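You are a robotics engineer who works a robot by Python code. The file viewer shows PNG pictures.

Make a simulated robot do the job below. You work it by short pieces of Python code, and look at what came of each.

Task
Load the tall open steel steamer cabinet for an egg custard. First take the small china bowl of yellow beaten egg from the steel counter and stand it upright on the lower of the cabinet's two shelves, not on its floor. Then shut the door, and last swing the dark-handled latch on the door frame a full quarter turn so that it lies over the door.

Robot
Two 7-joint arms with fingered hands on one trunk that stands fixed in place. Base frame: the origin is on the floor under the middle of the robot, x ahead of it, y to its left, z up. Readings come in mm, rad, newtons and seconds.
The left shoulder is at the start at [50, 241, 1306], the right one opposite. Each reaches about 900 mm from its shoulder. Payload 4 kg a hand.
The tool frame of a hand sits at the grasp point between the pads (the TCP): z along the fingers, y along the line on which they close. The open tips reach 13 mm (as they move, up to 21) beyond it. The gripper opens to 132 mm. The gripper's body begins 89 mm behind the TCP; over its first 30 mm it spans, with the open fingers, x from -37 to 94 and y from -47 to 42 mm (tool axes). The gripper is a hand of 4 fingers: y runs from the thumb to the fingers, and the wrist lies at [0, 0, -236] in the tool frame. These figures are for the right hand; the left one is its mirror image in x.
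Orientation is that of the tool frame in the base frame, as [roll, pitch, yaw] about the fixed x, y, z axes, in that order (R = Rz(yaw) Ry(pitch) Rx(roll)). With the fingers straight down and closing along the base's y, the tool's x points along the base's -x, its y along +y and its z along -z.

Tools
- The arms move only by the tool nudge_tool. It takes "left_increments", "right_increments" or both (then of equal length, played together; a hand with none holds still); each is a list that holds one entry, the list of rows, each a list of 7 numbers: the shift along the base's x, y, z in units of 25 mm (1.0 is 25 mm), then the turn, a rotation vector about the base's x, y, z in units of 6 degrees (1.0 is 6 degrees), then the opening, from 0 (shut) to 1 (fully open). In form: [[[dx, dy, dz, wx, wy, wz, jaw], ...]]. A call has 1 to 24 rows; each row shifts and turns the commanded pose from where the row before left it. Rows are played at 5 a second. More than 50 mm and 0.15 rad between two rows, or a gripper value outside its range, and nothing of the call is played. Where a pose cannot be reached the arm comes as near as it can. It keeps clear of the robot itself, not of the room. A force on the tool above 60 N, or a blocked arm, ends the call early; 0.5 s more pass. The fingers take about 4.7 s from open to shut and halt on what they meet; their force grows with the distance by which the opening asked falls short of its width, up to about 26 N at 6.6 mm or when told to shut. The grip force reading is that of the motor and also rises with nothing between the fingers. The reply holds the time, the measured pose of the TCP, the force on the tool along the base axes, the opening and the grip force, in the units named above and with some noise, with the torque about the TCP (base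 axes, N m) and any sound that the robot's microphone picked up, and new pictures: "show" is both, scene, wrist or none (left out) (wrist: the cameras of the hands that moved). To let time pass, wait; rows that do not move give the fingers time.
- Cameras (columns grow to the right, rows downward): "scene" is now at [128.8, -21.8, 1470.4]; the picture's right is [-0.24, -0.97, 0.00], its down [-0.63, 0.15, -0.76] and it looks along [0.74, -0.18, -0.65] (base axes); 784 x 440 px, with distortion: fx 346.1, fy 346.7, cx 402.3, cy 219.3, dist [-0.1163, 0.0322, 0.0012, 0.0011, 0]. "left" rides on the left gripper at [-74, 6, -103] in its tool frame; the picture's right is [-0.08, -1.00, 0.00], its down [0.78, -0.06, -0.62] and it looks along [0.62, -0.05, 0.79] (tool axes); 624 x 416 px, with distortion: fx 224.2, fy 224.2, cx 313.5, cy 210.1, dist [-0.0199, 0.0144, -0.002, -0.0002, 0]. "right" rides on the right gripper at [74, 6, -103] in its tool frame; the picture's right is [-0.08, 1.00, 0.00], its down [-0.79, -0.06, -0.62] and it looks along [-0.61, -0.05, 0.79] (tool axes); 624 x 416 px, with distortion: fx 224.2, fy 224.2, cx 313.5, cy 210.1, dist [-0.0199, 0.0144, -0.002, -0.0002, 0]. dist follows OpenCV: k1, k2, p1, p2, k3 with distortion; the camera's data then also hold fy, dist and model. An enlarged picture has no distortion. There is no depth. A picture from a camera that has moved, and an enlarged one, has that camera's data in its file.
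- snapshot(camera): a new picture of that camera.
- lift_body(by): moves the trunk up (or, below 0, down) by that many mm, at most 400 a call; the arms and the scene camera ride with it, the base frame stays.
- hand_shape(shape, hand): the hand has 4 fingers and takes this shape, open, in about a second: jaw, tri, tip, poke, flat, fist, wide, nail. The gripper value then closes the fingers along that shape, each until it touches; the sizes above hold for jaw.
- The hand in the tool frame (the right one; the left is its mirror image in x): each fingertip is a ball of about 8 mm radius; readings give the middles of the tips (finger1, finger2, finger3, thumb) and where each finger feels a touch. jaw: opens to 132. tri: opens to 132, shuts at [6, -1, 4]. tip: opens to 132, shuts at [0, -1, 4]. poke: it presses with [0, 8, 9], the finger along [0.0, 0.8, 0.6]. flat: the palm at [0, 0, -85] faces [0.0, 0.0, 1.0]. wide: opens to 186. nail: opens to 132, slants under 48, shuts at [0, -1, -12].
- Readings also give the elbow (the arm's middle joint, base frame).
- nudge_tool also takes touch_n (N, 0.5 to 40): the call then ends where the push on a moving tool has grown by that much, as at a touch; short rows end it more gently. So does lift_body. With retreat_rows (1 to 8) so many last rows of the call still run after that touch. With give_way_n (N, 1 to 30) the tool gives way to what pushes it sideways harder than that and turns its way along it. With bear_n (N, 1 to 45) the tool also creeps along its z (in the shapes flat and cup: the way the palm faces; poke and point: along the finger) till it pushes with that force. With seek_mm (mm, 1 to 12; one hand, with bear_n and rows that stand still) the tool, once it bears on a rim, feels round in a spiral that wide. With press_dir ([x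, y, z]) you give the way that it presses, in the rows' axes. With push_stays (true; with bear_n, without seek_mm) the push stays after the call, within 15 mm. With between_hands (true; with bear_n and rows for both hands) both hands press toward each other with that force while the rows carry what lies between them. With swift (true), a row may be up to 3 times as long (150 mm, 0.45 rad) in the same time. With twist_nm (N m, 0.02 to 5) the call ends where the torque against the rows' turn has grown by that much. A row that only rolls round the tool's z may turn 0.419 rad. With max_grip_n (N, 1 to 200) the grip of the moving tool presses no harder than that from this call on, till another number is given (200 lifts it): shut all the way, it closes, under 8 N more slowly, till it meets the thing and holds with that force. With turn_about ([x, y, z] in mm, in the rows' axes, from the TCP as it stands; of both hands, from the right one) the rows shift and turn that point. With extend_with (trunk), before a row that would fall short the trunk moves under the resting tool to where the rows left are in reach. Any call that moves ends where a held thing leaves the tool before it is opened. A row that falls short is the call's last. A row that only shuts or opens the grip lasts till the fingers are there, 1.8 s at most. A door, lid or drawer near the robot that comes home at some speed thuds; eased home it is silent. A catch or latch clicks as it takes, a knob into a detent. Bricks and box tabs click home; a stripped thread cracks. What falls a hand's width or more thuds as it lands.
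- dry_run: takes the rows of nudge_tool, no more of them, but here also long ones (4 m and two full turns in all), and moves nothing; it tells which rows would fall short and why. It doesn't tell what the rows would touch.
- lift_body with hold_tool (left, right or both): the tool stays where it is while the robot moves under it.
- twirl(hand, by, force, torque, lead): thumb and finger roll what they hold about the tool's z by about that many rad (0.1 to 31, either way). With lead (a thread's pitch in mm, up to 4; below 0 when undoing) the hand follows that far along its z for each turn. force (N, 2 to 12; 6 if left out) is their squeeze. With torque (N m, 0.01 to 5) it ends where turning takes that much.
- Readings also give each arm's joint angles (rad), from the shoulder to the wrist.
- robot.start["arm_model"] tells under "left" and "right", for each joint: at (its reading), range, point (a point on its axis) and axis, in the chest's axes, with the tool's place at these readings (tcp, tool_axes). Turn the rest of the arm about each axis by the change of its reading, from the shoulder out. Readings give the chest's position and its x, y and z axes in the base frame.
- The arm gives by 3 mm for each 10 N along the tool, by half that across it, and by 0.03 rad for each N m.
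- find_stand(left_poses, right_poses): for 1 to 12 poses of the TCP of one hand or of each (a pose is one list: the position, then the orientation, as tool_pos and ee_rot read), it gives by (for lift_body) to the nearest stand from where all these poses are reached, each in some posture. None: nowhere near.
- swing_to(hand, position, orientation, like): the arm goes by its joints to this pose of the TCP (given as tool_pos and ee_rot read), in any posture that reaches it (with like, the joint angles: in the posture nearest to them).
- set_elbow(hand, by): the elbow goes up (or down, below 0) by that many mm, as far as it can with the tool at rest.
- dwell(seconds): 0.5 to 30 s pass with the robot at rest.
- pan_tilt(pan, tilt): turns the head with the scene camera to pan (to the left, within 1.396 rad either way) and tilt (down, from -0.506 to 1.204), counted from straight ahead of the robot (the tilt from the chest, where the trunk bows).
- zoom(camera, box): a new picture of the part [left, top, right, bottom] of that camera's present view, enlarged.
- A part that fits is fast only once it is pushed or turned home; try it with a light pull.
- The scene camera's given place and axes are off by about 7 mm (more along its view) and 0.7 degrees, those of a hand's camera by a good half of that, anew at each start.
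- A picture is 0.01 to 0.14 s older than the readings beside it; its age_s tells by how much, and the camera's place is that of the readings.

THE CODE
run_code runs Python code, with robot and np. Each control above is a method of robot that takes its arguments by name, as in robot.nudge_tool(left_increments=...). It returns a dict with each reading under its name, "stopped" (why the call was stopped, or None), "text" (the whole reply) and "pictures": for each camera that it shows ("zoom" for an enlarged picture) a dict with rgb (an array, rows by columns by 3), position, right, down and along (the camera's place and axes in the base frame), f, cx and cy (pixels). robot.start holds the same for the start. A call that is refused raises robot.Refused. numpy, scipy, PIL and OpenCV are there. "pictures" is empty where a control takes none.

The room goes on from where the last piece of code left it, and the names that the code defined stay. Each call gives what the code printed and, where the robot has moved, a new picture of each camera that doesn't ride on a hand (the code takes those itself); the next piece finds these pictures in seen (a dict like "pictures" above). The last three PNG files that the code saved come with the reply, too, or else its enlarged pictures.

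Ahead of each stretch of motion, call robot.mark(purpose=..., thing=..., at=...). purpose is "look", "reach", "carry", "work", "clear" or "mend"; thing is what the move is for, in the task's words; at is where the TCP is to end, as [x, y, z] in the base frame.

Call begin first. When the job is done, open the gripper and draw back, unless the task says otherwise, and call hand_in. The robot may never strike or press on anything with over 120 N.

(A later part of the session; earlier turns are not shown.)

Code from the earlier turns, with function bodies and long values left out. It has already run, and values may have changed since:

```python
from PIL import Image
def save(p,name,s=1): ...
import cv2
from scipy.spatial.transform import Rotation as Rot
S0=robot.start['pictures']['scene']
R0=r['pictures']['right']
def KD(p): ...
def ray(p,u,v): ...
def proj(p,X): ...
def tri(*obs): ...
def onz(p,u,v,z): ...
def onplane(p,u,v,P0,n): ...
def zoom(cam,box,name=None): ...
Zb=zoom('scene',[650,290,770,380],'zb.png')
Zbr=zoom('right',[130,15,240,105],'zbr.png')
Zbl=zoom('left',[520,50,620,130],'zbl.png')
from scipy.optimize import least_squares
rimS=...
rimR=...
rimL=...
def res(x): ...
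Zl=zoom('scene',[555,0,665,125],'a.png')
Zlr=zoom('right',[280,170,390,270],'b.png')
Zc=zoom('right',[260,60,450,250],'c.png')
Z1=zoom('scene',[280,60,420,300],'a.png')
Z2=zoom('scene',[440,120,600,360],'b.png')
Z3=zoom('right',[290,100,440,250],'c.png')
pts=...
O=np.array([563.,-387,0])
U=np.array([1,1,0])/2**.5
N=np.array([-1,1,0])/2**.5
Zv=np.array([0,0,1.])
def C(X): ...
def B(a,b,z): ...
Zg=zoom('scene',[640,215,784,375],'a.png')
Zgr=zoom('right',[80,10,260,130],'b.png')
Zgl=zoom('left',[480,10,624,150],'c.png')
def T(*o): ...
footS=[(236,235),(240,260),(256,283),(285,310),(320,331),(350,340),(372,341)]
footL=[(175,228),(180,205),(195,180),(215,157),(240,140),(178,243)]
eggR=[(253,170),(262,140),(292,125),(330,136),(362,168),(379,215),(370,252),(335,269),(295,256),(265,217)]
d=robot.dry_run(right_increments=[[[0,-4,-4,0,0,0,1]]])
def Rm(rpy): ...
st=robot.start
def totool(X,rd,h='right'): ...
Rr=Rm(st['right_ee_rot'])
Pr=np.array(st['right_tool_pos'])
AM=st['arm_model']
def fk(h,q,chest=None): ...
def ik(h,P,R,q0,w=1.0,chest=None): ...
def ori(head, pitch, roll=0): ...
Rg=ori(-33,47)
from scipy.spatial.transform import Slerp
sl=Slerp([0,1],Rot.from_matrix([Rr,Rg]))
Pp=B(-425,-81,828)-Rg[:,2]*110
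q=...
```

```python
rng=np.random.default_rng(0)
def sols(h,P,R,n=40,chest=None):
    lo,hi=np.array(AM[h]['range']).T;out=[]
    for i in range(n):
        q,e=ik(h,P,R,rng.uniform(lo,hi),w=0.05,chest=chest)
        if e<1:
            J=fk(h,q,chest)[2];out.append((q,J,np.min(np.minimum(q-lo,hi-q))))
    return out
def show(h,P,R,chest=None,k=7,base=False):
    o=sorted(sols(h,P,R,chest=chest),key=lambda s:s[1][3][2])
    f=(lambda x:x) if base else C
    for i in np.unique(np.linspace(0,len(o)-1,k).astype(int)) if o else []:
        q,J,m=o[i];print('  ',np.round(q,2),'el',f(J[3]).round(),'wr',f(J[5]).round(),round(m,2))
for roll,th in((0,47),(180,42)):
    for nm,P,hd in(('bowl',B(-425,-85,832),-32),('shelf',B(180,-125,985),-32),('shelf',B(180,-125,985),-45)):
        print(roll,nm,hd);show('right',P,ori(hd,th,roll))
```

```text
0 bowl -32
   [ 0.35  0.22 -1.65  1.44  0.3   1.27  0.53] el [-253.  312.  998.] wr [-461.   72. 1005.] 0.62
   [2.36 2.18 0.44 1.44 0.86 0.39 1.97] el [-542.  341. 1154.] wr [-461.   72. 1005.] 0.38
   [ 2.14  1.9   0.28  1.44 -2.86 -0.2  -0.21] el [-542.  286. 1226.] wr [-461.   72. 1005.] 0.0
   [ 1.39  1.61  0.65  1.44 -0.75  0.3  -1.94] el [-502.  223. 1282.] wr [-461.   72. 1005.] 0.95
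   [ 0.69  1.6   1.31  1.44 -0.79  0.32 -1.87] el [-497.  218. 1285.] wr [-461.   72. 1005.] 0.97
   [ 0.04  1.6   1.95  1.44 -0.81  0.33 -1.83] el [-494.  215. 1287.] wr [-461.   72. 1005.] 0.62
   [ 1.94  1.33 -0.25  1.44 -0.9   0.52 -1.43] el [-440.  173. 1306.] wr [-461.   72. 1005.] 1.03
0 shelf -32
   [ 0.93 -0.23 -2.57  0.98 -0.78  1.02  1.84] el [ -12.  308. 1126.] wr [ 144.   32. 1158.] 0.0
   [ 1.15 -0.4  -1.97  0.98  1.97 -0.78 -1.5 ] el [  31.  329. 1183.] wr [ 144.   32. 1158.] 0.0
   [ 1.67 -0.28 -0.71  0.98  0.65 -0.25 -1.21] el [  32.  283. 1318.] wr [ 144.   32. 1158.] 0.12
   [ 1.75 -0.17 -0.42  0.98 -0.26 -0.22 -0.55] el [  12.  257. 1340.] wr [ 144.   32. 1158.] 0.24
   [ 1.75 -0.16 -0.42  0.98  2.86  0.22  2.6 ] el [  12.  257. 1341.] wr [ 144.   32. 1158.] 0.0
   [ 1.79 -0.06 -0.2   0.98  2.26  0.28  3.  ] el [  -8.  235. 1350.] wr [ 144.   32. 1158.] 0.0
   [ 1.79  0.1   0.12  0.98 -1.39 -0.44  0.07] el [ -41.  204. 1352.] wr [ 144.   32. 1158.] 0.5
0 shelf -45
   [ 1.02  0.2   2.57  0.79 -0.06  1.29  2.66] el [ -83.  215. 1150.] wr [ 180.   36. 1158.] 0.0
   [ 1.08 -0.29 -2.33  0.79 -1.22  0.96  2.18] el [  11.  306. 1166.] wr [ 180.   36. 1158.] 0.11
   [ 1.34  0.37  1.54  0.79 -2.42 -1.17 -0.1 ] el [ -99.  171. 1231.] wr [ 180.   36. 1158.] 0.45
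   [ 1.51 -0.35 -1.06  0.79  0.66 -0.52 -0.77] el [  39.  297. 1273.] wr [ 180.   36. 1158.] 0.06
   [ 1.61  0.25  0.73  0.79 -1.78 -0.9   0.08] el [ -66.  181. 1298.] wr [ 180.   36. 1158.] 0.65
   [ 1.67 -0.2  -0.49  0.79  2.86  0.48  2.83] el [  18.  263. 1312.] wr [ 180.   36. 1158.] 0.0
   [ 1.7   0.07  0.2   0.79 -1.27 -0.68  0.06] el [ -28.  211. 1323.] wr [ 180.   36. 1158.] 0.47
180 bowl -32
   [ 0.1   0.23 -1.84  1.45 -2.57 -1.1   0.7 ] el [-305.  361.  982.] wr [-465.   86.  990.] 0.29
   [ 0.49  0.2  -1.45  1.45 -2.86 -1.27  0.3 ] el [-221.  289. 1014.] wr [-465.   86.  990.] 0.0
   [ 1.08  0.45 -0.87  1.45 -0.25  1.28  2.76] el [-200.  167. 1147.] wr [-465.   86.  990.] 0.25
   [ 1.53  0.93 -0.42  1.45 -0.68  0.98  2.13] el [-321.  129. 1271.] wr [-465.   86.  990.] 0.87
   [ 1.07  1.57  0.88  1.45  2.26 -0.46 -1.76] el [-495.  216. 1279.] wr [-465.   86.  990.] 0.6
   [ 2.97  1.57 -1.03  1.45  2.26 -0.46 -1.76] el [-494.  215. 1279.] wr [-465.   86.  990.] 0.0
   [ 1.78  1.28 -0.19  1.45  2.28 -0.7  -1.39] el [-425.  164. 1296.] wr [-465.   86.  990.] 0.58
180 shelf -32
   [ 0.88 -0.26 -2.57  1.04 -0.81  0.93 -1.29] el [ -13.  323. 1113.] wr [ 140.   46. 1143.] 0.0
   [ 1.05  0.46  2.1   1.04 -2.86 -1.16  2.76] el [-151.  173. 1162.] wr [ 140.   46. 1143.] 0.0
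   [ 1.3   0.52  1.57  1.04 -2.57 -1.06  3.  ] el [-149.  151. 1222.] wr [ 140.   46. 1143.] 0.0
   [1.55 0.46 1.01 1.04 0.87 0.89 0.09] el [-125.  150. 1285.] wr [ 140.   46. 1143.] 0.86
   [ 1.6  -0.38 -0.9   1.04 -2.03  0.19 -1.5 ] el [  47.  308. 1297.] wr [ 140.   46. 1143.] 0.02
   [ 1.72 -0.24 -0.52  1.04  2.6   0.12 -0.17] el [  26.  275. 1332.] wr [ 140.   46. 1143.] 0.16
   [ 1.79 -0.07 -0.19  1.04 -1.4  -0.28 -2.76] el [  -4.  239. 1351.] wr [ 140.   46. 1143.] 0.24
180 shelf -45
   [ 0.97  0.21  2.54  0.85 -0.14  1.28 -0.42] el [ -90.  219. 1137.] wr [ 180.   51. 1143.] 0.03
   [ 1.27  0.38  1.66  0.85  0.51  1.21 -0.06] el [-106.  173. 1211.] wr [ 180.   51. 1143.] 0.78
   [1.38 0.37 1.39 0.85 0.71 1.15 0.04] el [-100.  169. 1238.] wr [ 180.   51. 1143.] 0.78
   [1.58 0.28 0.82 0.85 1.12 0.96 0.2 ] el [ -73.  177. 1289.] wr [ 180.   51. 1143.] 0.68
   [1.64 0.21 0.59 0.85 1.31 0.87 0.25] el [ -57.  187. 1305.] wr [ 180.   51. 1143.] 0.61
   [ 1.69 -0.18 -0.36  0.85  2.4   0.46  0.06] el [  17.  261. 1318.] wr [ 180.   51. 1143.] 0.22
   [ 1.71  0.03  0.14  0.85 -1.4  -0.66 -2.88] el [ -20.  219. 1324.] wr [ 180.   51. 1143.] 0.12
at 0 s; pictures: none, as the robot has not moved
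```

```python
Rg=ori(-35,40,180)
Pg=B(-425,-84,832);Pp=Pg-Rg[:,2]*115
HP=np.array([[23,82,13],[-23,82,13],[0,-85,13],[94,30,-89],[94,-20,-119],[-40,45,-100],[-40,-45,-100],[0,0,-180]])
def boxd(X,lo,hi): return np.linalg.norm(np.maximum(0,np.maximum(np.array(lo)-X,X-np.array(hi))),axis=-1).min()
OB=dict(cab=([-70,-600,0],[610,0,2000]),latch=([-55,0,1285],[-20,115,1420]),grid=([-700,-600,800],[-240,-105,1010]),counter=([-2000,-600,0],[-170,37,802]))
def sweep(h,q0,q1,n=21,pr=False):
    a=fk(h,q0)[0];b=fk(h,q1)[0];dev=0;cl={k:1e9 for k in OB}
    for s_ in np.linspace(0,1,n):
        p,r,J=fk(h,q0+(q1-q0)*s_)
        t=np.clip((p-a)@(b-a)/((b-a)@(b-a)),0,1);dev=max(dev,np.linalg.norm(a+t*(b-a)-p))
        hp=HP*([1,1,1] if h=='right' else [-1,1,1])
        X=C(p+hp@r.T);A=C(np.r_[np.linspace(J[1],J[3],8),np.linspace(J[3],J[5],8)])
        for k,(lo,hi) in OB.items(): cl[k]=min(cl[k],boxd(X,lo,hi),boxd(A,lo,hi)-55)
        if pr: print('    ',C(p).round(),C(J[5]).round(),C(J[3]).round())
    return round(dev),{k:round(v) for k,v in cl.items()}
q0=np.array(st['right_joint angles'])
o=sorted([s for s in sols('right',Pp,Rg,n=120) if s[0][5]>0 and s[2]>0.3],key=lambda s:s[0][0])
for q,J,m in o: print(np.round(q,2),C(J[3]).round(),sweep('right',q0,q))
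```

```text
[-0.69  1.95  2.2   1.9  -0.78  0.97  1.63] [-436.  178. 1374.] (514, {'cab': -55, 'latch': -55, 'grid': 69, 'counter': 25})
[-0.51  0.24 -2.08  1.9   0.78  0.94 -1.85] [-438.  494. 1013.] (245, {'cab': -19, 'latch': -26, 'grid': 11, 'counter': 78})
[-0.5   0.23 -2.07  1.9   0.78  0.95 -1.86] [-435.  494. 1012.] (243, {'cab': -20, 'latch': -26, 'grid': 12, 'counter': 78})
[ 0.13  1.85  1.63  1.9  -0.79  0.77  1.36] [-503.  231. 1370.] (445, {'cab': -55, 'latch': -55, 'grid': 69, 'counter': 0})
[ 0.21  1.85  1.56  1.9  -0.79  0.75  1.33] [-509.  236. 1369.] (435, {'cab': -55, 'latch': -55, 'grid': 69, 'counter': 0})
[ 0.23  0.04 -1.55  1.9   0.5   1.45 -2.54] [-237.  379.  974.] (175, {'cab': -36, 'latch': -37, 'grid': 0, 'counter': 78})
[ 0.23  1.85  1.55  1.9  -0.79  0.74  1.32] [-510.  238. 1369.] (433, {'cab': -55, 'latch': -55, 'grid': 69, 'counter': 0})
[ 0.36  0.05 -1.45  1.9   0.42  1.51 -2.67] [-211.  348.  986.] (186, {'cab': -36, 'latch': -37, 'grid': 0, 'counter': 78})
[ 0.47  1.85  1.37  1.9  -0.78  0.69  1.25] [-524.  253. 1363.] (404, {'cab': -55, 'latch': -41, 'grid': 69, 'counter': 0})
[ 0.63  1.86  1.26  1.9  -0.76  0.66  1.19] [-533.  263. 1359.] (386, {'cab': -55, 'latch': -35, 'grid': 69, 'counter': 0})
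[ 1.01  1.92  1.    1.9  -0.71  0.56  1.01] [-556.  294. 1343.] (341, {'cab': -33, 'latch': -7, 'grid': 69, 'counter': 0})
[ 1.13  1.95  0.93  1.9  -0.67  0.53  0.93] [-564.  307. 1335.] (328, {'cab': -24, 'latch': 0, 'grid': 69, 'counter': 0})
[ 1.2   0.42 -0.89  1.9  -0.25  1.6   2.66] [-178.  157. 1179.] (218, {'cab': -11, 'latch': 2, 'grid': 0, 'counter': 66})
[ 1.53  0.68 -0.76  1.9  -0.5   1.45  2.27] [-246.  123. 1275.] (207, {'cab': 11, 'latch': 11, 'grid': 0, 'counter': 67})
[ 1.55  2.12  0.75  1.9  -0.36  0.39  0.38] [-589.  367. 1288.] (302, {'cab': 0, 'latch': 0, 'grid': 44, 'counter': 37})
[ 1.56  2.13  0.75  1.9  -0.35  0.39  0.37] [-589.  369. 1286.] (301, {'cab': 0, 'latch': 0, 'grid': 43, 'counter': 38})
[ 1.63  2.17  0.74  1.9  -0.24  0.37  0.2 ] [-592.  382. 1273.] (300, {'cab': 0, 'latch': 0, 'grid': 34, 'counter': 52})
[ 1.63  2.17  0.74  1.9  -0.23  0.37  0.2 ] [-592.  383. 1273.] (300, {'cab': 0, 'latch': 0, 'grid': 34, 'counter': 52})
[ 1.65  0.77 -0.74  1.9  -0.57  1.38  2.16] [-276.  122. 1301.] (201, {'cab': 18, 'latch': 15, 'grid': 0, 'counter': 69})
[ 1.68  2.2   0.73  1.9  -0.15  0.36  0.08] [-593.  391. 1264.] (300, {'cab': 0, 'latch': 0, 'grid': 28, 'counter': 59})
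[ 1.97  1.   -0.75  1.9  -0.7   1.18  1.88] [-356.  138. 1351.] (187, {'cab': 32, 'latch': 25, 'grid': 0, 'counter': 77})
[ 2.    1.02 -0.75  1.9  -0.71  1.17  1.86] [-363.  141. 1354.] (187, {'cab': 34, 'latch': 26, 'grid': 0, 'counter': 78})
[ 2.09  1.07 -0.78  1.9  -0.73  1.12  1.8 ] [-381.  149. 1361.] (185, {'cab': 38, 'latch': 30, 'grid': 0, 'counter': 78})
[ 2.1   1.07 -0.78  1.9  -0.73  1.12  1.8 ] [-383.  149. 1362.] (185, {'cab': 39, 'latch': 30, 'grid': 0, 'counter': 78})
[ 2.12  1.08 -0.79  1.9  -0.74  1.11  1.79] [-386.  151. 1363.] (184, {'cab': 40, 'latch': 31, 'grid': 0, 'counter': 78})
[ 2.21  1.12 -0.83  1.9  -0.75  1.06  1.74] [-403.  159. 1368.] (184, {'cab': 44, 'latch': 34, 'grid': 0, 'counter': 78})
[ 2.22  1.12 -0.83  1.9  -0.75  1.06  1.73] [-405.  160. 1368.] (184, {'cab': 45, 'latch': 34, 'grid': 0, 'counter': 78})
[ 2.26  1.14 -0.85  1.9  -0.76  1.04  1.71] [-410.  162. 1369.] (184, {'cab': 47, 'latch': 36, 'grid': 0, 'counter': 78})
[ 2.44  1.19 -0.94  1.9  -0.78  0.98  1.63] [-434.  177. 1374.] (188, {'cab': 57, 'latch': 41, 'grid': 0, 'counter': 78})
at 0 s; pictures: none, as the robot has not moved
```

```python
out=[]
for a in (-425,-480):
  for b in (90,140,190):
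    for z in (980,1060):
      for hd in (-35,-50):
        for seed in ([2.2,1.1,-.8,2.1,-.7,1.1,1.7],[2.7,1.2,-1.2,2.1,-.7,1.1,1.5],[2.5,1.5,-.9,2.1,-.7,1,1.5]):
            q,e=ik('right',B(a,b,z),ori(hd,40,180),np.array(seed))
            if e<1:
                d,cl=sweep('right',q0,q);out.append((min(cl.values()),d,a,b,z,hd,q,cl))
for o_ in sorted([o for o in out if o[1]<185],key=lambda o:-o[0])[:25]: print(o_[:6],o_[6].round(2),o_[7])
```

```text
(49, 177, -480, 90, 1060, -50) [ 2.81  0.77 -1.48  2.39 -0.76  1.08  1.79] {'cab': 82, 'latch': 49, 'grid': 156, 'counter': 234}
(46, 161, -425, 90, 1060, -50) [ 2.82  0.74 -1.32  2.51 -0.55  1.08  1.63] {'cab': 75, 'latch': 46, 'grid': 147, 'counter': 230}
(46, 177, -480, 90, 1060, -50) [ 2.69  0.76 -1.44  2.39 -0.76  1.14  1.86] {'cab': 79, 'latch': 46, 'grid': 150, 'counter': 231}
(44, 183, -425, 90, 980, -50) [ 2.74  1.03 -1.2   2.38 -0.47  1.19  1.47] {'cab': 67, 'latch': 44, 'grid': 75, 'counter': 154}
(44, 161, -425, 90, 1060, -50) [ 2.73  0.72 -1.29  2.51 -0.57  1.11  1.7 ] {'cab': 72, 'latch': 44, 'grid': 144, 'counter': 227}
(40, 180, -425, 90, 980, -50) [ 2.6   1.   -1.12  2.38 -0.48  1.23  1.55] {'cab': 60, 'latch': 40, 'grid': 69, 'counter': 150}
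(39, 180, -480, 90, 1060, -50) [ 2.41  0.72 -1.35  2.39 -0.75  1.29  2.03] {'cab': 70, 'latch': 39, 'grid': 132, 'counter': 221}
(38, 163, -425, 90, 1060, -50) [ 2.47  0.65 -1.21  2.51 -0.6   1.24  1.91] {'cab': 63, 'latch': 38, 'grid': 137, 'counter': 218}
(33, 178, -425, 90, 980, -50) [ 2.32  0.91 -0.98  2.38 -0.47  1.32  1.74] {'cab': 46, 'latch': 33, 'grid': 54, 'counter': 139}
at 0 s; pictures: none, as the robot has not moved
```

```python
cur={}
def upd(rd):
    for k,v in rd.items():
        if k not in('pictures','text'): cur[k]=v
    return rd
upd(st)
def pose(h): return np.array(cur[h+'_tool_pos'],float),Rm(cur[h+'_ee_rot'])
def rows_from(P0,R0_,seq):
    rows=[]
    for P,R,j in seq:
        rows.append([*((P-P0)/25),*(np.degrees(Rot.from_matrix(R@R0_.T).as_rotvec())/6),float(j)]);P0,R0_=P,R
    return [[float(x) for x in r] for r in rows]
def rpy(R): return [float(x) for x in Rot.from_matrix(R).as_euler('xyz')]
def rep(rd,h='right'):
    upd(rd);P,R=pose(h)
    print('stopped',rd['stopped'],'| t',rd.get('clock'),'| C',C(P).round(1),'base',P,'z',R[:,2].round(3),'F',cur[h+'_force'],'T',cur[h+'_ft_torque'],'w',cur[h+'_width'],'gf',cur[h+'_grasp_force'],'\n  q',cur[h+'_joint angles'],'elbow',C(cur[h+'_elbow']).round())
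Pp=B(-430,10,935)
P1=B(-330,130,1300);R1=ori(-20,72,70)
q=q0.copy()
for s_ in np.linspace(0,1,7)[1:]:
    q,e=ik('right',Pr+(P1-Pr)*s_,ori(-20*s_,90-18*s_,70*s_),q)
print(q,e)
for seed in ([2.2,1.1,-.8,2.1,-.7,1.1,1.7],[2.7,1.2,-1.2,2.1,-.7,1.1,1.5],[1.5,1.9,.7,1.9,-.5,.5,.7]):
    q2,e=ik('right',Pp,Rg,np.array(seed));print(q2,e,sweep('right',q,q2,11,True),sweep('right',q0,q2))
seq=[(Pr+(P1-Pr)*s_,ori(-20*s_,90-18*s_,70*s_),1) for s_ in (.5,1)]+[(P1+(Pp-P1)*s_,ori(-20-15*s_,72-32*s_,70+110*s_),1) for s_ in (.33,.66,1)]
seq+=[(P,Rg,1) for P in [B(-425,-84,832),B(-420,-10,880),B(-150,90,900),B(60,90,980)]]+[(B(170,50,1005),ori(-45,40,180),1),(B(180,-130,985),ori(-45,40,180),1)]
print(robot.dry_run(right_increments=[rows_from(Pr,Rr,seq)])['text'])
```

```text
[ 2.892 -0.185 -1.37   2.174  0.654 -1.015 -1.672] 0.0008168009344572629
     [-330.  130. 1300.] [-361.  196. 1525.] [-172.  426. 1637.]
     [-381.  114. 1255.] [-366.  164. 1485.] [-184.  381. 1632.]
     [-428.   96. 1216.] [-372.  139. 1441.] [-198.  337. 1620.]
     [-465.   75. 1179.] [-380.  121. 1395.] [-214.  296. 1603.]
     [-492.   51. 1143.] [-388.  110. 1347.] [-232.  259. 1581.]
     [-506.   28. 1103.] [-399.  107. 1298.] [-252.  227. 1554.]
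     [-507.    8. 1061.] [-410.  111. 1251.] [-273.  199. 1524.]
     [-497.   -5. 1020.] [-422.  122. 1205.] [-297.  178. 1492.]
     [-478.   -9.  982.] [-435.  139. 1162.] [-323.  163. 1459.]
     [-455.   -3.  953.] [-448.  161. 1122.] [-350.  155. 1425.]
     [-430.   10.  935.] [-461.  188. 1087.] [-378.  154. 1392.]
[ 2.246  1.016 -0.902  2.002 -0.738  1.116  1.778] 0.0013140904055533543 (120, {'cab': 205, 'latch': 200, 'grid': 39, 'counter': 107}) (181, {'cab': 47, 'latch': 35, 'grid': 2, 'counter': 107})
     [-330.  130. 1300.] [-361.  196. 1525.] [-172.  426. 1637.]
     [-386.  119. 1259.] [-380.  173. 1489.] [-199.  388. 1637.]
     [-436.  107. 1221.] [-399.  153. 1450.] [-227.  352. 1630.]
     [-477.   93. 1185.] [-415.  139. 1408.] [-257.  319. 1618.]
     [-507.   75. 1147.] [-430.  131. 1363.] [-286.  288. 1600.]
     [-525.   55. 1108.] [-442.  127. 1317.] [-316.  260. 1577.]
     [-529.   36. 1067.] [-452.  129. 1270.] [-344.  237. 1549.]
     [-520.   20. 1026.] [-459.  136. 1222.] [-372.  218. 1518.]
     [-498.    9.  989.] [-463.  149. 1176.] [-399.  205. 1482.]
     [-467.    6.  957.] [-464.  166. 1130.] [-424.  197. 1445.]
     [-430.   10.  935.] [-461.  188. 1087.] [-447.  194. 1405.]
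[ 2.71   1.153 -1.132  2.002 -0.772  0.929  1.546] 0.0015854711288606847 (137, {'cab': 205, 'latch': 200, 'grid': 56, 'counter': 107}) (193, {'cab': 72, 'latch': 47, 'grid': 18, 'counter': 107})
     [-330.  130. 1300.] [-361.  196. 1525.] [-172.  426. 1637.]
     [-316.  126. 1185.] [-329.  125. 1421.] [-184.  331. 1615.]
     [-297.  149. 1077.] [-302.   98. 1307.] [-205.  250. 1569.]
     [-270.  191.  984.] [-282.  105. 1204.] [-236.  187. 1508.]
     [-233.  237.  913.] [-267.  133. 1123.] [-278.  149. 1440.]
     [-191.  268.  865.] [-259.  165. 1067.] [-330.  136. 1376.]
     [-158.  267.  837.] [-263.  188. 1034.] [-389.  147. 1323.]
     [-152.  227.  824.] [-283.  198. 1019.] [-450.  179. 1290.]
     [-194.  156.  827.] [-325.  196. 1020.] [-507.  228. 1279.]
     [-292.   76.  858.] [-387.  191. 1041.] [-553.  287. 1294.]
     [-430.   10.  935.] [-462.  188. 1087.] [-583.  350. 1333.]
[ 1.275  2.086  0.943  2.002 -0.419  0.46   0.562] 0.004626495598478366 (383, {'cab': 162, 'latch': 145, 'grid': 76, 'counter': 23}) (338, {'cab': -12, 'latch': 0, 'grid': 70, 'counter': 20})
right hand would fall short: row 1, 2, 3, 8, 9, 10, 11 (row 1: the arm would meet the robot's body; short by 51.0 mm and 0.297 rad; another posture of the arm reaches the last pose; with extend_with the robot looks for a place from which the rows are in reach)
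right fingertips at the last pose, as now bent (base frame): [[744.0, -417.0, 1000.0], [733.0, -407.0, 982.0], [723.0, -396.0, 965.0], [838.0, -301.0, 983.0]]
at 0 s; pictures: scene
```

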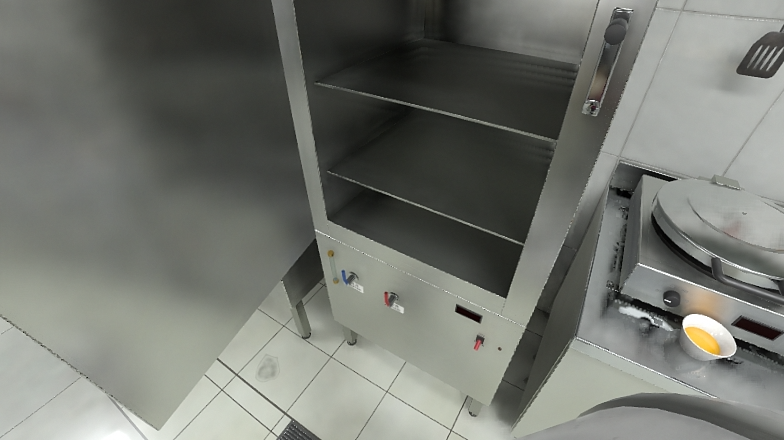

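```python
def dry(h,seq,full=False):
    P,R=pose(h);t=robot.dry_run(**{h+'_increments':[rows_from(P,R,seq)]})['text']
    return t if full else t.split('\n')[0]
for p1 in ([-330,130,1400],[-400,100,1400],[-330,60,1400],[-430,60,1300],[-300,80,1470],[-450,140,1400]):
  for hd,pt,rl in ((-20,72,70),(-10,90,30)):
    P1=B(*p1)
    seq=[(Pr+(P1-Pr)*s_,ori(hd*s_,90-(90-pt)*s_,rl*s_),1) for s_ in np.linspace(0,1,11)[1:]]
    print(p1,hd,pt,rl,dry('right',seq)[:150])
```

```text
[-330, 130, 1400] -20 72 70 every row is in reach
[-330, 130, 1400] -10 90 30 every row is in reach
[-400, 100, 1400] -20 72 70 every row is in reach
[-400, 100, 1400] -10 90 30 every row is in reach
[-330, 60, 1400] -20 72 70 every row is in reach
[-330, 60, 1400] -10 90 30 every row is in reach
[-430, 60, 1300] -20 72 70 every row is in reach
[-430, 60, 1300] -10 90 30 every row is in reach
[-300, 80, 1470] -20 72 70 every row is in reach
[-300, 80, 1470] -10 90 30 every row is in reach
[-450, 140, 1400] -20 72 70 every row is in reach
[-450, 140, 1400] -10 90 30 every row is in reach
at 0 s; pictures: scene
```

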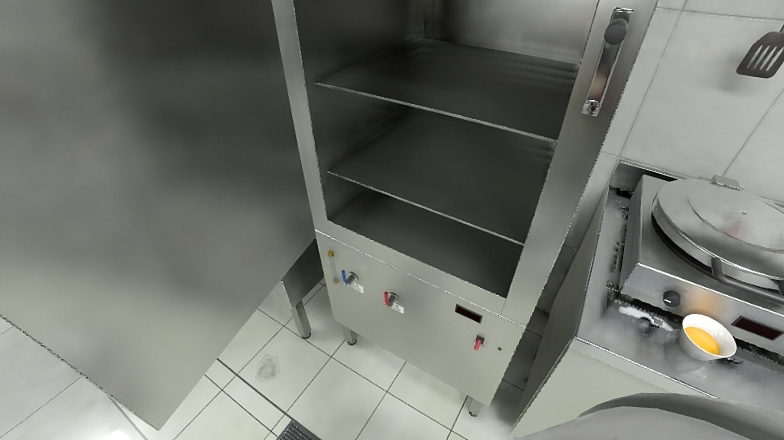

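```python
for p1,(hd,pt,rl) in (([-400,70,1320],(-20,72,70)),([-400,70,1320],(-20,85,90)),([-430,60,1300],(-20,60,90))):
    P1=B(*p1)
    seq=[(Pr+(P1-Pr)*s_,ori(hd*s_,90-(90-pt)*s_,rl*s_),1) for s_ in np.linspace(0,1,6)[1:]]
    seq+=[(P1+(Pp-P1)*s_,ori(hd+(-35-hd)*s_,pt+(40-pt)*s_,rl+(180-rl)*s_),1) for s_ in np.linspace(0,1,7)[1:]]
    seq+=[(P,Rg,1) for P in [B(-425,-84,832),B(-420,-10,875),B(-280,40,880),B(-150,90,900),B(60,90,980)]]+[(B(170,50,1005),ori(-45,40,180),1),(B(180,-130,985),ori(-45,40,180),1)]
    print(len(seq),dry('right',seq))
print(robot.find_stand(right_poses=[[*P,*rpy(R)] for P,R,_ in seq[-8:]])['text'])
```

```text
18 right hand would fall short: row 15, 16, 17, 18 (row 15: joint 1, 5 at its end (1 is at the shoulder); short by 107.0 mm and 0.017 rad; another posture of the arm reaches the last pose; with extend_with the robot looks for a place from which the rows are in reach)
18 right hand would fall short: row 15, 16, 17, 18 (row 15: joint 5 at its end (1 is at the shoulder); short by 107.0 mm and 0.017 rad; another posture of the arm reaches the last pose; with extend_with the robot looks for a place from which the rows are in reach)
18 right hand would fall short: row 15, 16, 17, 18 (row 15: joint 5 at its end (1 is at the shoulder); short by 107.0 mm and 0.017 rad; another posture of the arm reaches the last pose; with extend_with the robot looks for a place from which the rows are in reach)
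by: 0.0
at 0 s; pictures: scene
```

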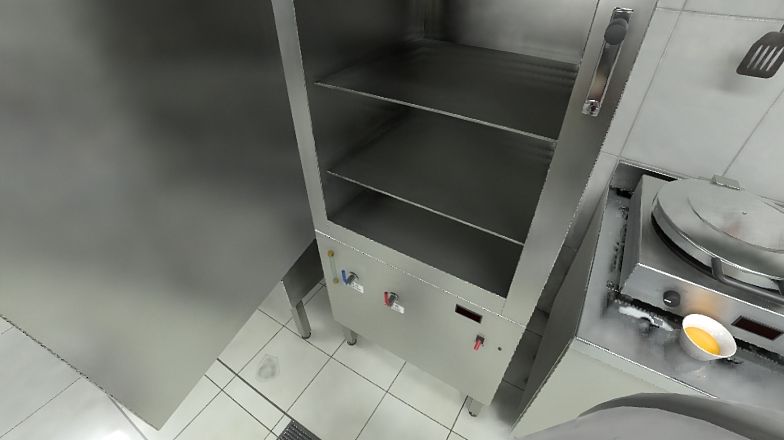

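```python
def go(h,seq,**kw):
    P,R=pose(h);rd=robot.nudge_tool(**{h+'_increments':[rows_from(P,R,seq)]},**kw);rep(rd,h);return rd
Pp=B(-438,20,940)
P1=B(-290,115,1410);hd,pt,rl=-15,76,40
seq=[(Pr+(P1-Pr)*s_,ori(hd*s_,90-(90-pt)*s_,rl*s_),1) for s_ in [.07,.19,.33,.47,.61,.75,.89,1]]
t=dry('right',seq);print(t)
if t.startswith('every'):
    robot.mark(purpose='reach',thing='small china bowl of beaten egg',at=[float(x) for x in Pg.round()])
    rd=go('right',seq)
    q=np.array(cur['right_joint angles'])
    q2,e=ik('right',Pp,Rg,np.array([2.4,1.1,-.95,2.0,-.75,1.05,1.7]));d,cl=sweep('right',q,q2,11,True);print(q2,d,cl)
    if d<180 and min(cl.values())>35:
        rd=robot.swing_to(hand='right',position=[float(x) for x in Pp],orientation=rpy(Rg),like=[float(x) for x in q2]);rep(rd)
        R1=robot.snapshot(camera='right')['pictures']['right'];save(R1,'a.png',2);cur1=dict(cur)
```

```text
every row is in reach
stopped None | t 2.1 | C [-291.3  114.9 1410.1] base [ 275.8 -511.7 1410.1] z [ 0.237 -0.062 -0.969] F [0.9, 0.4, 0.1] T [0.02, 0.01, 0.01] w 132.0 gf 0.1 
  q [2.765, -0.262, -1.468, 1.827, 0.637, -1.456, -2.103] elbow [-127.  417. 1620.]
     [-291.  116. 1410.] [-320.  166. 1639.] [-127.  418. 1621.]
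     [-363.   88. 1354.] [-346.  128. 1586.] [-149.  376. 1620.]
     [-429.   69. 1303.] [-370.  100. 1529.] [-172.  335. 1613.]
     [-486.   51. 1254.] [-392.   82. 1469.] [-198.  297. 1600.]
     [-528.   34. 1206.] [-413.   74. 1408.] [-225.  263. 1582.]
     [-554.   17. 1155.] [-430.   76. 1347.] [-253.  232. 1560.]
     [-562.    2. 1100.] [-445.   87. 1288.] [-282.  207. 1533.]
     [-550.   -7. 1046.] [-456.  106. 1232.] [-312.  188. 1503.]
     [-523.   -7.  997.] [-464.  131. 1180.] [-343.  175. 1471.]
     [-483.    3.  960.] [-469.  163. 1133.] [-373.  168. 1437.]
     [-438.   20.  940.] [-469.  198. 1092.] [-403.  168. 1402.]
[ 2.401  1.065 -1.009  2.023 -0.781  1.083  1.714] 179 {'cab': 163, 'latch': 150, 'grid': 45, 'counter': 112}
stopped None | t 6.5 | C [-438.3   20.8  940.3] base [ 238.4 -682.2  940.3] z [ 0.626 -0.44  -0.643] F [0.2, -0.5, 0.2] T [0.03, 0.0, 0.0] w 132.1 gf 0.1 
  q [2.389, 1.061, -1.002, 2.026, -0.773, 1.091, 1.714] elbow [-399.  168. 1400.]
at 7 s; pictures: scene, a.png
```

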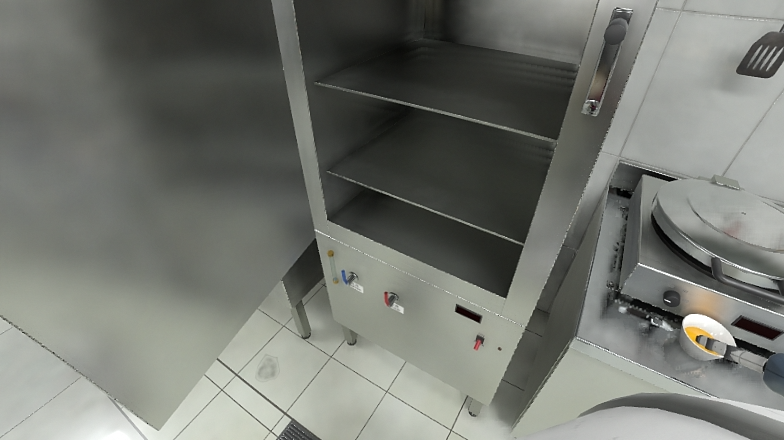

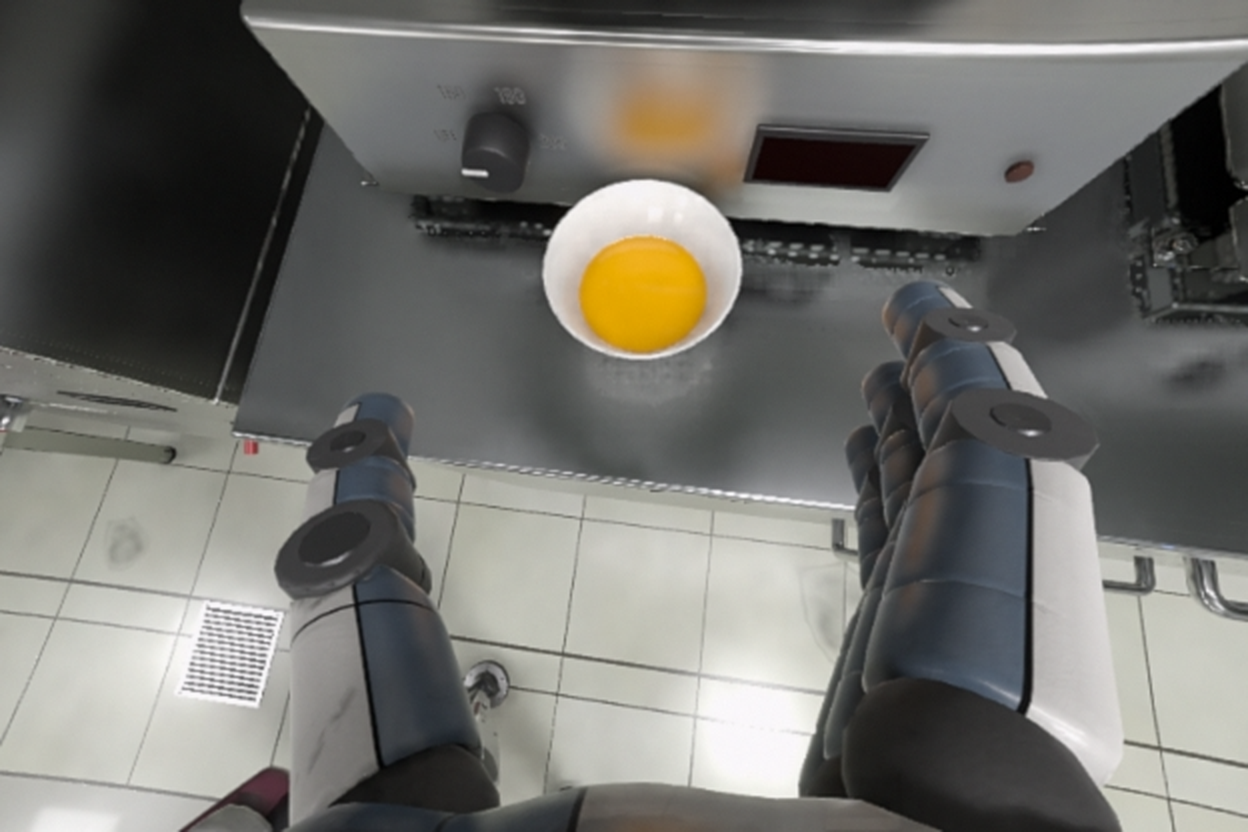

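```python
Y1=zoom('right',[215,40,475,200],'a.png')
Y2=zoom('right',[400,125,520,260]);Y3=zoom('right',[130,180,250,270])
def draw(p,name,circles=(),lines=(),s=1.5):
    im=cv2.resize(p['rgb'],None,fx=s,fy=s,interpolation=cv2.INTER_CUBIC).copy()
    for L in lines:
        uv=(proj(p,L)+.5)*s-.5;cv2.polylines(im,[np.round(uv*16).astype(np.int32)],False,(0,255,0),1,cv2.LINE_AA,4)
    for X,r_ in circles:
        d=X-p['position'];D=np.linalg.norm(d);d/=D;e1=np.cross(d,[.3,.2,.9]);e1/=np.linalg.norm(e1);e2=np.cross(d,e1)
        t=np.linspace(0,2*np.pi,50)[:,None];uv=(proj(p,X+r_*(np.cos(t)*e1+np.sin(t)*e2))+.5)*s-.5
        cv2.polylines(im,[np.round(uv*16).astype(np.int32)],False,(255,0,0),1,cv2.LINE_AA,4)
    Image.fromarray(im).save(name)
def tips(h): P,R=pose(h);return [P+R@np.array(t) for t in cur[h+'_fingertips']]
draw(Y2,'b.png',[(t,8) for t in tips('right')[:3]]);draw(Y3,'c.png',[(t,8) for t in tips('right')[3:]])
print(cur['right_fingertips'])
```

```text
[[23.8, 73.9, 5.0], [0.2, 74.3, 5.1], [-23.5, 73.9, 4.8], [0.4, -75.3, 3.9]]
at 7 s; pictures: a.png, b.png, c.png
```

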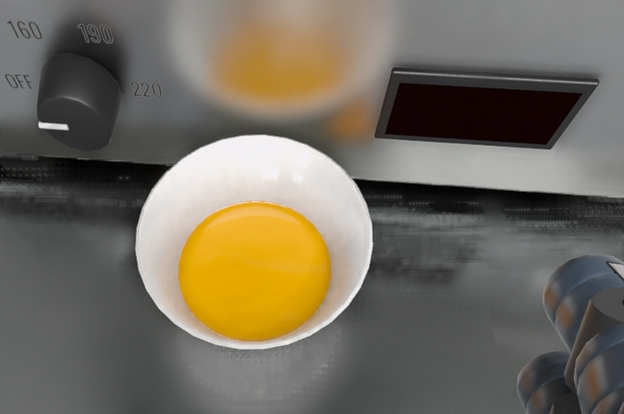

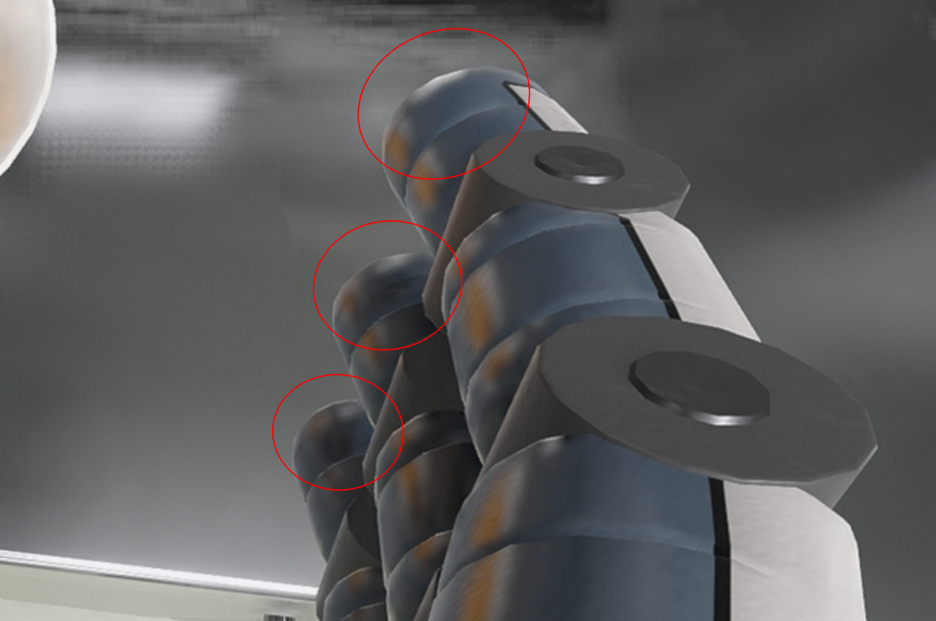

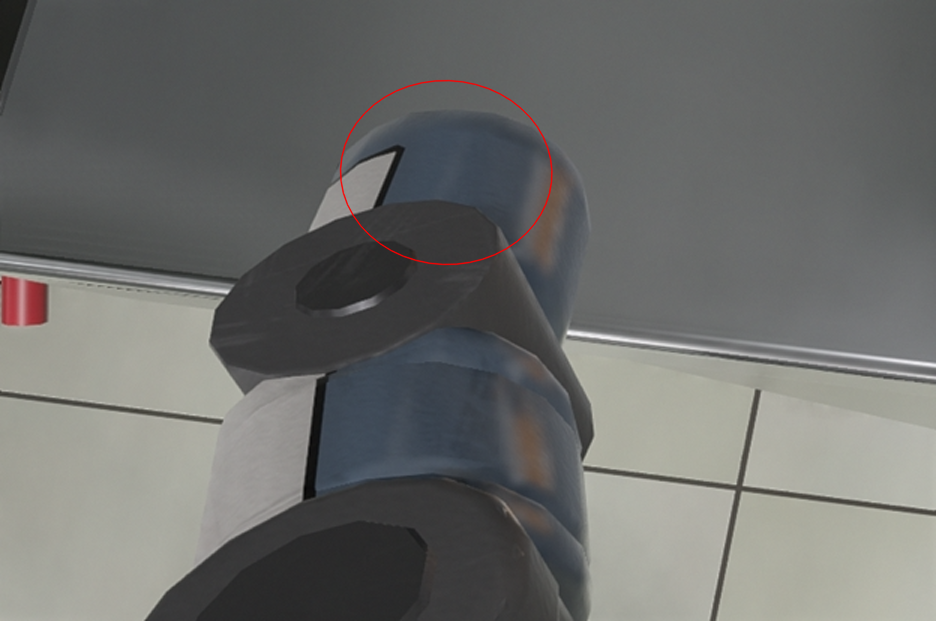

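```python
def corr(p,e):
    M=np.array([p['right'],p['down'],p['along']]).T
    u_,_,vt=np.linalg.svd(M);M=u_@vt
    M2=M@Rot.from_rotvec(e[3:]).as_matrix()
    q=dict(p);q['position']=np.array(p['position'])+M@e[:3];q['right'],q['down'],q['along']=M2.T;return q
def nrm(p,u,v):
    K,D=KD(p);return cv2.undistortPointsIter(np.array([[[u,v]]],float),K,D,None,None,(3,100,1e-9))[0,0]
F={
'd1':[('s',Zb,499,174,1),('r',Zbr,181,225,1),('l',Zbl,430,214,1),('r',Y1,374,137,1)],
'd2':[('s',Zb,551,129,1),('r',Zbr,147,231,1),('l',Zbl,494,224,1),('r',Y1,392,70,1)],
'd3':[('s',Zb,719,256,1),('r',Zbr,44,120,1),('l',Zbl,438,319,1),('r',Y1,551,149,1)],
'd4':[('s',Zb,779,213,1),('r',Zbr,1,121,1),('l',Zbl,499,334,1),('r',Y1,599,81,1)],
'mark':[('s',Zg,353,230,1),('r',Zgr,430,291,1),('l',Zgl,482,131,1),('r',Y1,53,126,1)],
'lamp':[('s',Zg,780,369,2),('r',Zgr,69,50,1),('l',Zgl,525,342,1),('r',R1,1019/2,171/2,2)],
'cc':[('s',Zg,95,319,2),('l',Zgl,218,93,2),('r',R1,235/2,433/2,3)],
'drain':[('s',S0,292,419,2),('r',Zc,448,97,2),('r',R1,205/2,600/2,2)],
'stain':[('s',S0,535/2,735/2,4),('r',Zc,464,175,4),('r',R1,124/2,541/2,4)],
'BR':[('s',Z2,360,324,1),('r',Z3,174,82,1)],'BL':[('s',Z1,356,297,1),('r',Z3,428,304,1)],
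'shL':[('s',Z1,355,210,1),('r',Z3,446,381,1)],'lamp2':[('s',Z2,351,415,1),('r',Z3,159,23,1)],
'brass':[('s',Z1,361,357,1),('r',Z3,409,255,1)],'knob':[('s',Zl,408,132,1),('r',Zlr,412,178,1)],'cap':[('s',Zl,314,381,1),('r',Zlr,271,93,1)]}
rimY=[(136,243),(143,205),(165,172),(200,147),(250,135),(300,143),(340,167),(364,200),(373,243),(364,282),(338,316),(298,340),(250,349),(203,340),(165,314),(143,280)]
RIM=[('s',Zb,rimS),('r',Zbr,rimR),('l',Zbl,rimL),('r',Y1,rimY)]
TP=[(Y2,467/1.5,143/1.5),(Y2,406/1.5,318/1.5),(Y2,358/1.5,457/1.5),(Y3,465/1.5,221/1.5)];tp=tips('right')
names=list(F);X0=np.array([tri(*[(p,u,v) for c,p,u,v,s in F[n]])[0] for n in names])
def ang(p,u,v,X):
    o,d=ray(p,u,v);w=X-o;return np.cross(d,w/np.linalg.norm(w))
def resid(x):
    E=dict(s=x[:6],r=x[6:12],l=x[12:18]);c=x[18:22];X=x[22:].reshape(-1,3);o=[]
    for k,sg in (('s',1),('r',.55),('l',.55)): o+=list(E[k]/(sg*np.array([4,4,7,.008,.008,.008])))
    for n,Xi in zip(names,X):
        for k,p,u,v,s in F[n]: o+=list(ang(corr(p,E[k]),u,v,Xi)/(.002*s))
    for k,p,pp in RIM:
        pc=corr(p,E[k])
        for u,v in pp: o.append((np.linalg.norm(onz(pc,u,v,c[2])[:2]-c[:2])-c[3])/(.7 if p is Y1 else 2))
    for (p,u,v),t in zip(TP,tp): o+=list(ang(corr(p,E['r']),u,v,t)/.007)
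    return np.array(o)
s=least_squares(resid,np.r_[np.zeros(18),320,-745,848,52,X0.ravel()],x_scale=np.r_[np.tile([1,1,1,.002,.002,.002],3),np.ones(4+X0.size)],loss='soft_l1')
E=dict(s=s.x[:6],r=s.x[6:12],l=s.x[12:18]);print(E,np.std(s.fun));bowl=s.x[18:22];print('bowl',bowl,C(bowl[:3]))
for n,X in zip(names,s.x[22:].reshape(-1,3)): print(n,C(X))
for k,p,pp in (('s',Zb,footS),('l',Zbl,footL)):
    pc=corr(p,E[k]);q=least_squares(lambda x:[np.linalg.norm(onz(pc,u,v,x[0])[:2]-bowl[:2])-x[1] for u,v in pp],[800,35]);print('foot',q.x)
for o_ in (((Zg,560,188),(Zgr,260,236)),((Zg,660,221),(Zgr,170,177))):
    q=least_squares(lambda x:[C(onz(corr(o_[0][0],E['s']),*o_[0][1:],x[0]))[1]-x[1],C(onz(corr(o_[1][0],E['r']),*o_[1][1:],x[0]))[1]-x[1]],[960,-120]);print('handle z,b',q.x)
```

```text
{'s': array([-2.687, -1.985, -2.242, -0.005,  0.004, -0.005]), 'r': array([-2.264, -3.96 ,  0.917,  0.001, -0.   , -0.001]), 'l': array([-0.269, -0.228, -0.181,  0.001, -0.   , -0.   ])} 0.2436767553457491
bowl [ 317.552 -744.65   851.105   51.734] [-426.455  -79.339  851.105]
d1 [-475.599 -135.922  848.442]
d2 [-475.71  -136.95   883.425]
d3 [-552.928 -134.943  849.236]
d4 [-552.423 -135.253  885.147]
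mark [-335.32  -114.905  867.156]
lamp [-604.061 -135.678  866.674]
cc [-177.276   29.545  798.082]
drain [573.949 374.362   6.353]
stain [824.718 271.176   1.593]
BR [ -4.511   2.084 791.184]
BL [553.904   0.843 791.042]
shL [553.936 -28.733 947.786]
lamp2 [-34.929   3.672 580.853]
brass [556.803  11.51  653.24 ]
knob [ -39.707  113.597 1401.486]
cap [ -39.656   62.974 1301.571]
foot [798.119  32.415]
foot [801.417  34.664]
handle z,b [ 976.84  -112.363]
handle z,b [ 972.844 -117.867]
at 7 s; pictures: none, as the robot has not moved
```

```python
Rg=ori(-42,40,180);dg=np.array([np.cos(np.radians(-42)),np.sin(np.radians(-42)),0])
Pg=bowl[:3]+dg*10-Zv*20-Rg@np.array([0,-1,4.6]);print(Pg,C(Pg))
app=(dg*np.cos(np.radians(48))-Zv*np.sin(np.radians(48)))
P2=Pg-app*38
seq=[(P,Rg,1) for P in [P2,Pg,B(-425,-50,865),B(-400,0,880),B(-280,40,885),B(-150,85,905),B(-40,95,940),B(60,90,980),B(160,40,1005),B(180,-130,1000),B(180,-135,980)]]
t=dry('right',seq);print(t)
def lin(h,P1,R1,ss,j):
    P0,R0_=pose(h);sl=Slerp([0,1],Rot.from_matrix([R0_,R1]))
    return [(P0+(P1-P0)*s_,sl(s_).as_matrix(),j) for s_ in ss]
def ease(n): t=np.arange(1,n+1)/n;return .5*t+.5*(3*t**2-2*t**3)
if t.startswith('every'):
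    robot.mark(purpose='reach',thing='small china bowl of beaten egg',at=[float(x) for x in Pg.round()])
    rd=go('right',lin('right',P2,Rg,ease(6),1),show='wrist');R2=corr(rd['pictures']['right'],E['r'])
    th=np.linspace(0,2*np.pi,60)
    def circ(c,r_): return np.array(c)+r_*np.c_[np.cos(th),np.sin(th),0*th]
    draw(R2,'a.png',[(t,8) for t in tips('right')],[circ(bowl[:3],bowl[3])],2)
    Zs=zoom('scene',[640,250,784,390],'b.png')
```

```text
[ 321.696 -749.727  834.062] [-427.114  -85.859  834.062]
every row is in reach
stopped None | t 8.2 | C [-430.3  -62.8  860.8] base [ 303.1 -735.7  860.8] z [ 0.567 -0.513 -0.644] F [0.1, 0.7, 0.2] T [0.01, 0.0, 0.0] w 132.1 gf 0.1 
  q [2.251, 1.347, -0.517, 1.669, -0.548, 0.75, 1.431] elbow [-451.  180. 1325.]
at 8 s; pictures: scene, a.png, b.png
```

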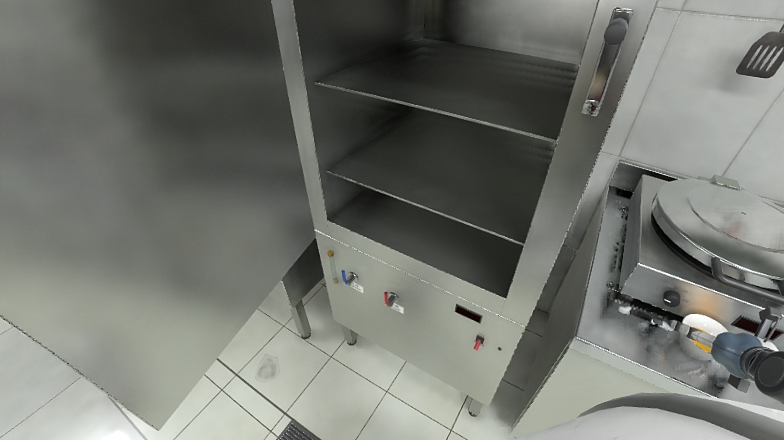

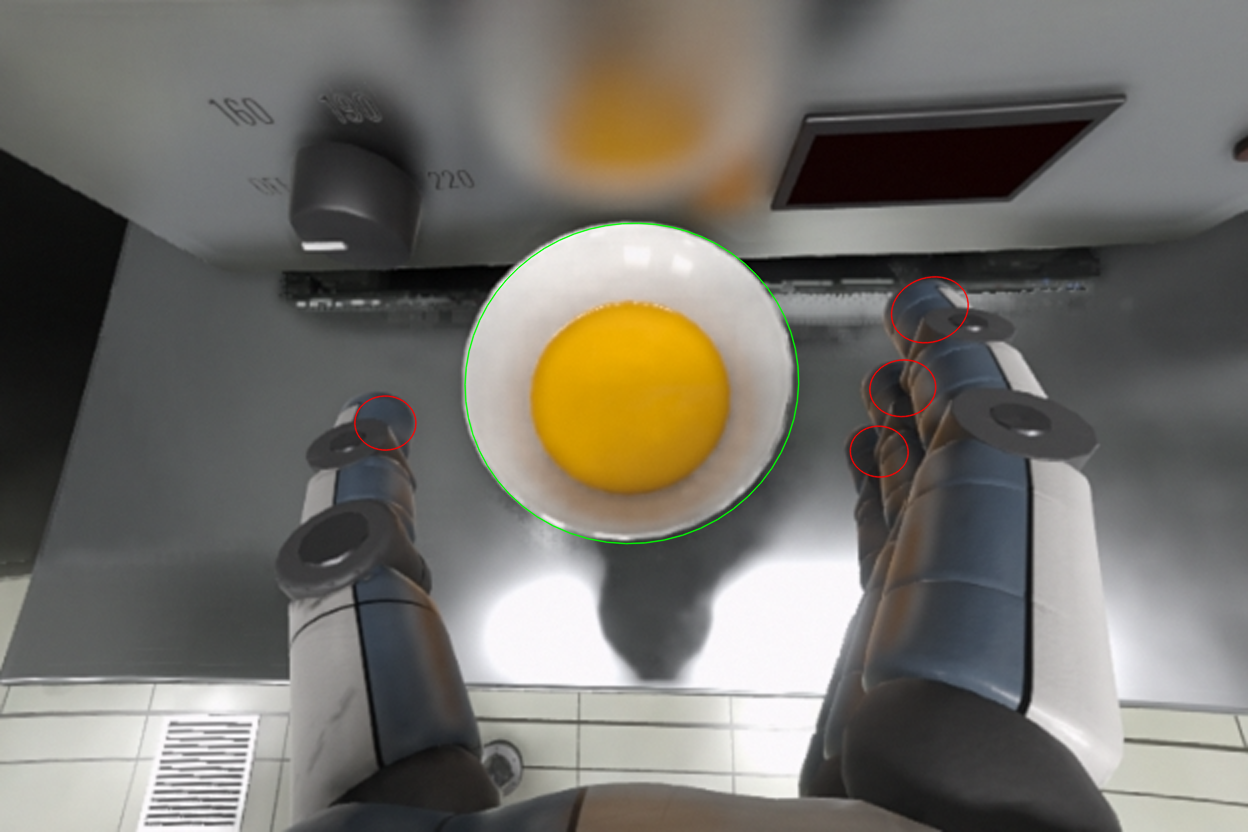

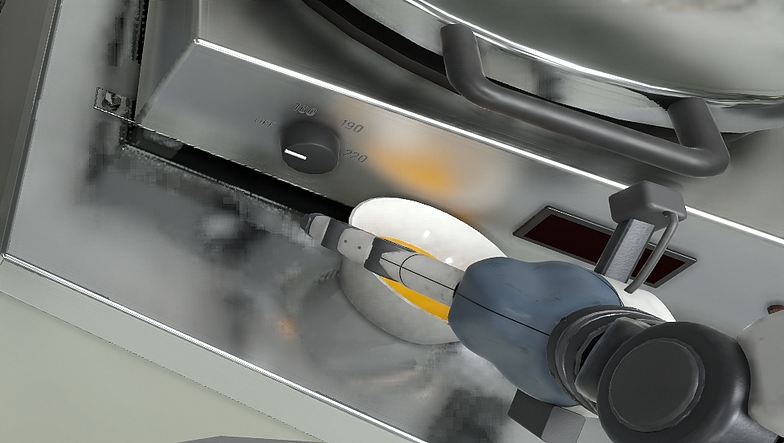

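```python
Pg2=Pg-Zv*1.0
seq=lin('right',Pg2,Rg,[.3,.6,.85,1],1)
seq[-1]=(*seq[-1][:2],.95)
rd=go('right',seq,touch_n=5)
if rd['stopped'] is None:
    rd=robot.nudge_tool(right_increments=[[[0,0,0,0,0,0,0.0],[0,0,0,0,0,0,0.0]]],max_grip_n=12,show='wrist');rep(rd);print(rd['text'])
R3=corr(robot.snapshot(camera='right')['pictures']['right'],E['r'])
draw(R3,'a.png',[(t,8) for t in tips('right')],[circ(bowl[:3],bowl[3])],2)
Zs=zoom('scene',[640,280,784,390],'b.png')
```

```text
stopped None | t 10.2 | C [-425.2  -84.6  835.6] base [ 322.2 -747.5  835.6] z [ 0.572 -0.509 -0.643] F [0.1, 0.0, -0.1] T [-0.01, 0.01, -0.01] w 127.5 gf 6.3 
  q [2.224, 1.588, -0.229, 1.525, -0.513, 0.574, 1.112] elbow [-495.  216. 1277.]
stopped None | t 13.2 | C [-427.4  -84.8  835.5] base [ 320.7 -749.2  835.5] z [ 0.569 -0.514 -0.642] F [0.2, 0.9, 0.2] T [-0.02, 0.06, -0.02] w 82.8 gf 12.2 
  q [2.224, 1.59, -0.229, 1.524, -0.515, 0.571, 1.114] elbow [-495.  216. 1277.]
clock: 13.2
left_tool_pos: [318.4, 18.8, 1497.2]
left_ee_rot: [-3.14, 0.002, -3.14]
left_force: [-0.1, -0.5, 0.3]
left_mean force: [0.05, -0.05, 0.0]
left_ft_torque: [0.0, 0.0, 0.02]
left_width: 131.9
left_grasp_force: 0.1
left_shape: jaw
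left_fingertips: [[-22.9, 73.4, 4.5], [-0.3, 74.1, 5.9], [23.2, 74.1, 5.1], [-0.1, -75.7, 4.2]]
left_joint angles: [2.953, 0.129, 0.995, 1.363, -0.234, -1.773, 2.506]
left_elbow: [129.3, 260.0, 1639.7]
right_tool_pos: [320.7, -749.2, 835.5]
right_ee_rot: [-3.137, -0.874, -0.74]
right_force: [0.2, 0.9, 0.2]
right_mean force: [0.04, -0.01, 0.06]
right_ft_torque: [-0.02, 0.06, -0.02]
right_width: 82.8
right_grasp_force: 12.2
right_shape: jaw
right_fingertips: [[23.2, 49.4, 4.7], [-0.3, 51.8, 5.4], [-22.8, 43.6, 5.5], [0.5, -53.9, 3.3]]
right_touch: [[20.9, 44.6, 1.1], [1.3, 46.9, 3.5], [-21.8, 37.9, 4.5], [1.8, -49.1, -22.5]]
right_joint angles: [2.224, 1.59, -0.229, 1.524, -0.515, 0.571, 1.114]
right_elbow: [60.7, -584.4, 1277.1]
right joints allow a turn about the tool's z of: [4.189, -4.014]
trunk travel left (down, up): [-317.0, 34.0]
chest position: [29.9, 0.2, 1306.7]
chest axes: [[1.0, 0.0, -0.001], [0.0, 1.0, 0.0], [0.001, 0.0, 1.0]]
head pan, tilt: [-0.243, 0.702]
at 13 s; pictures: scene, a.png, b.png
```

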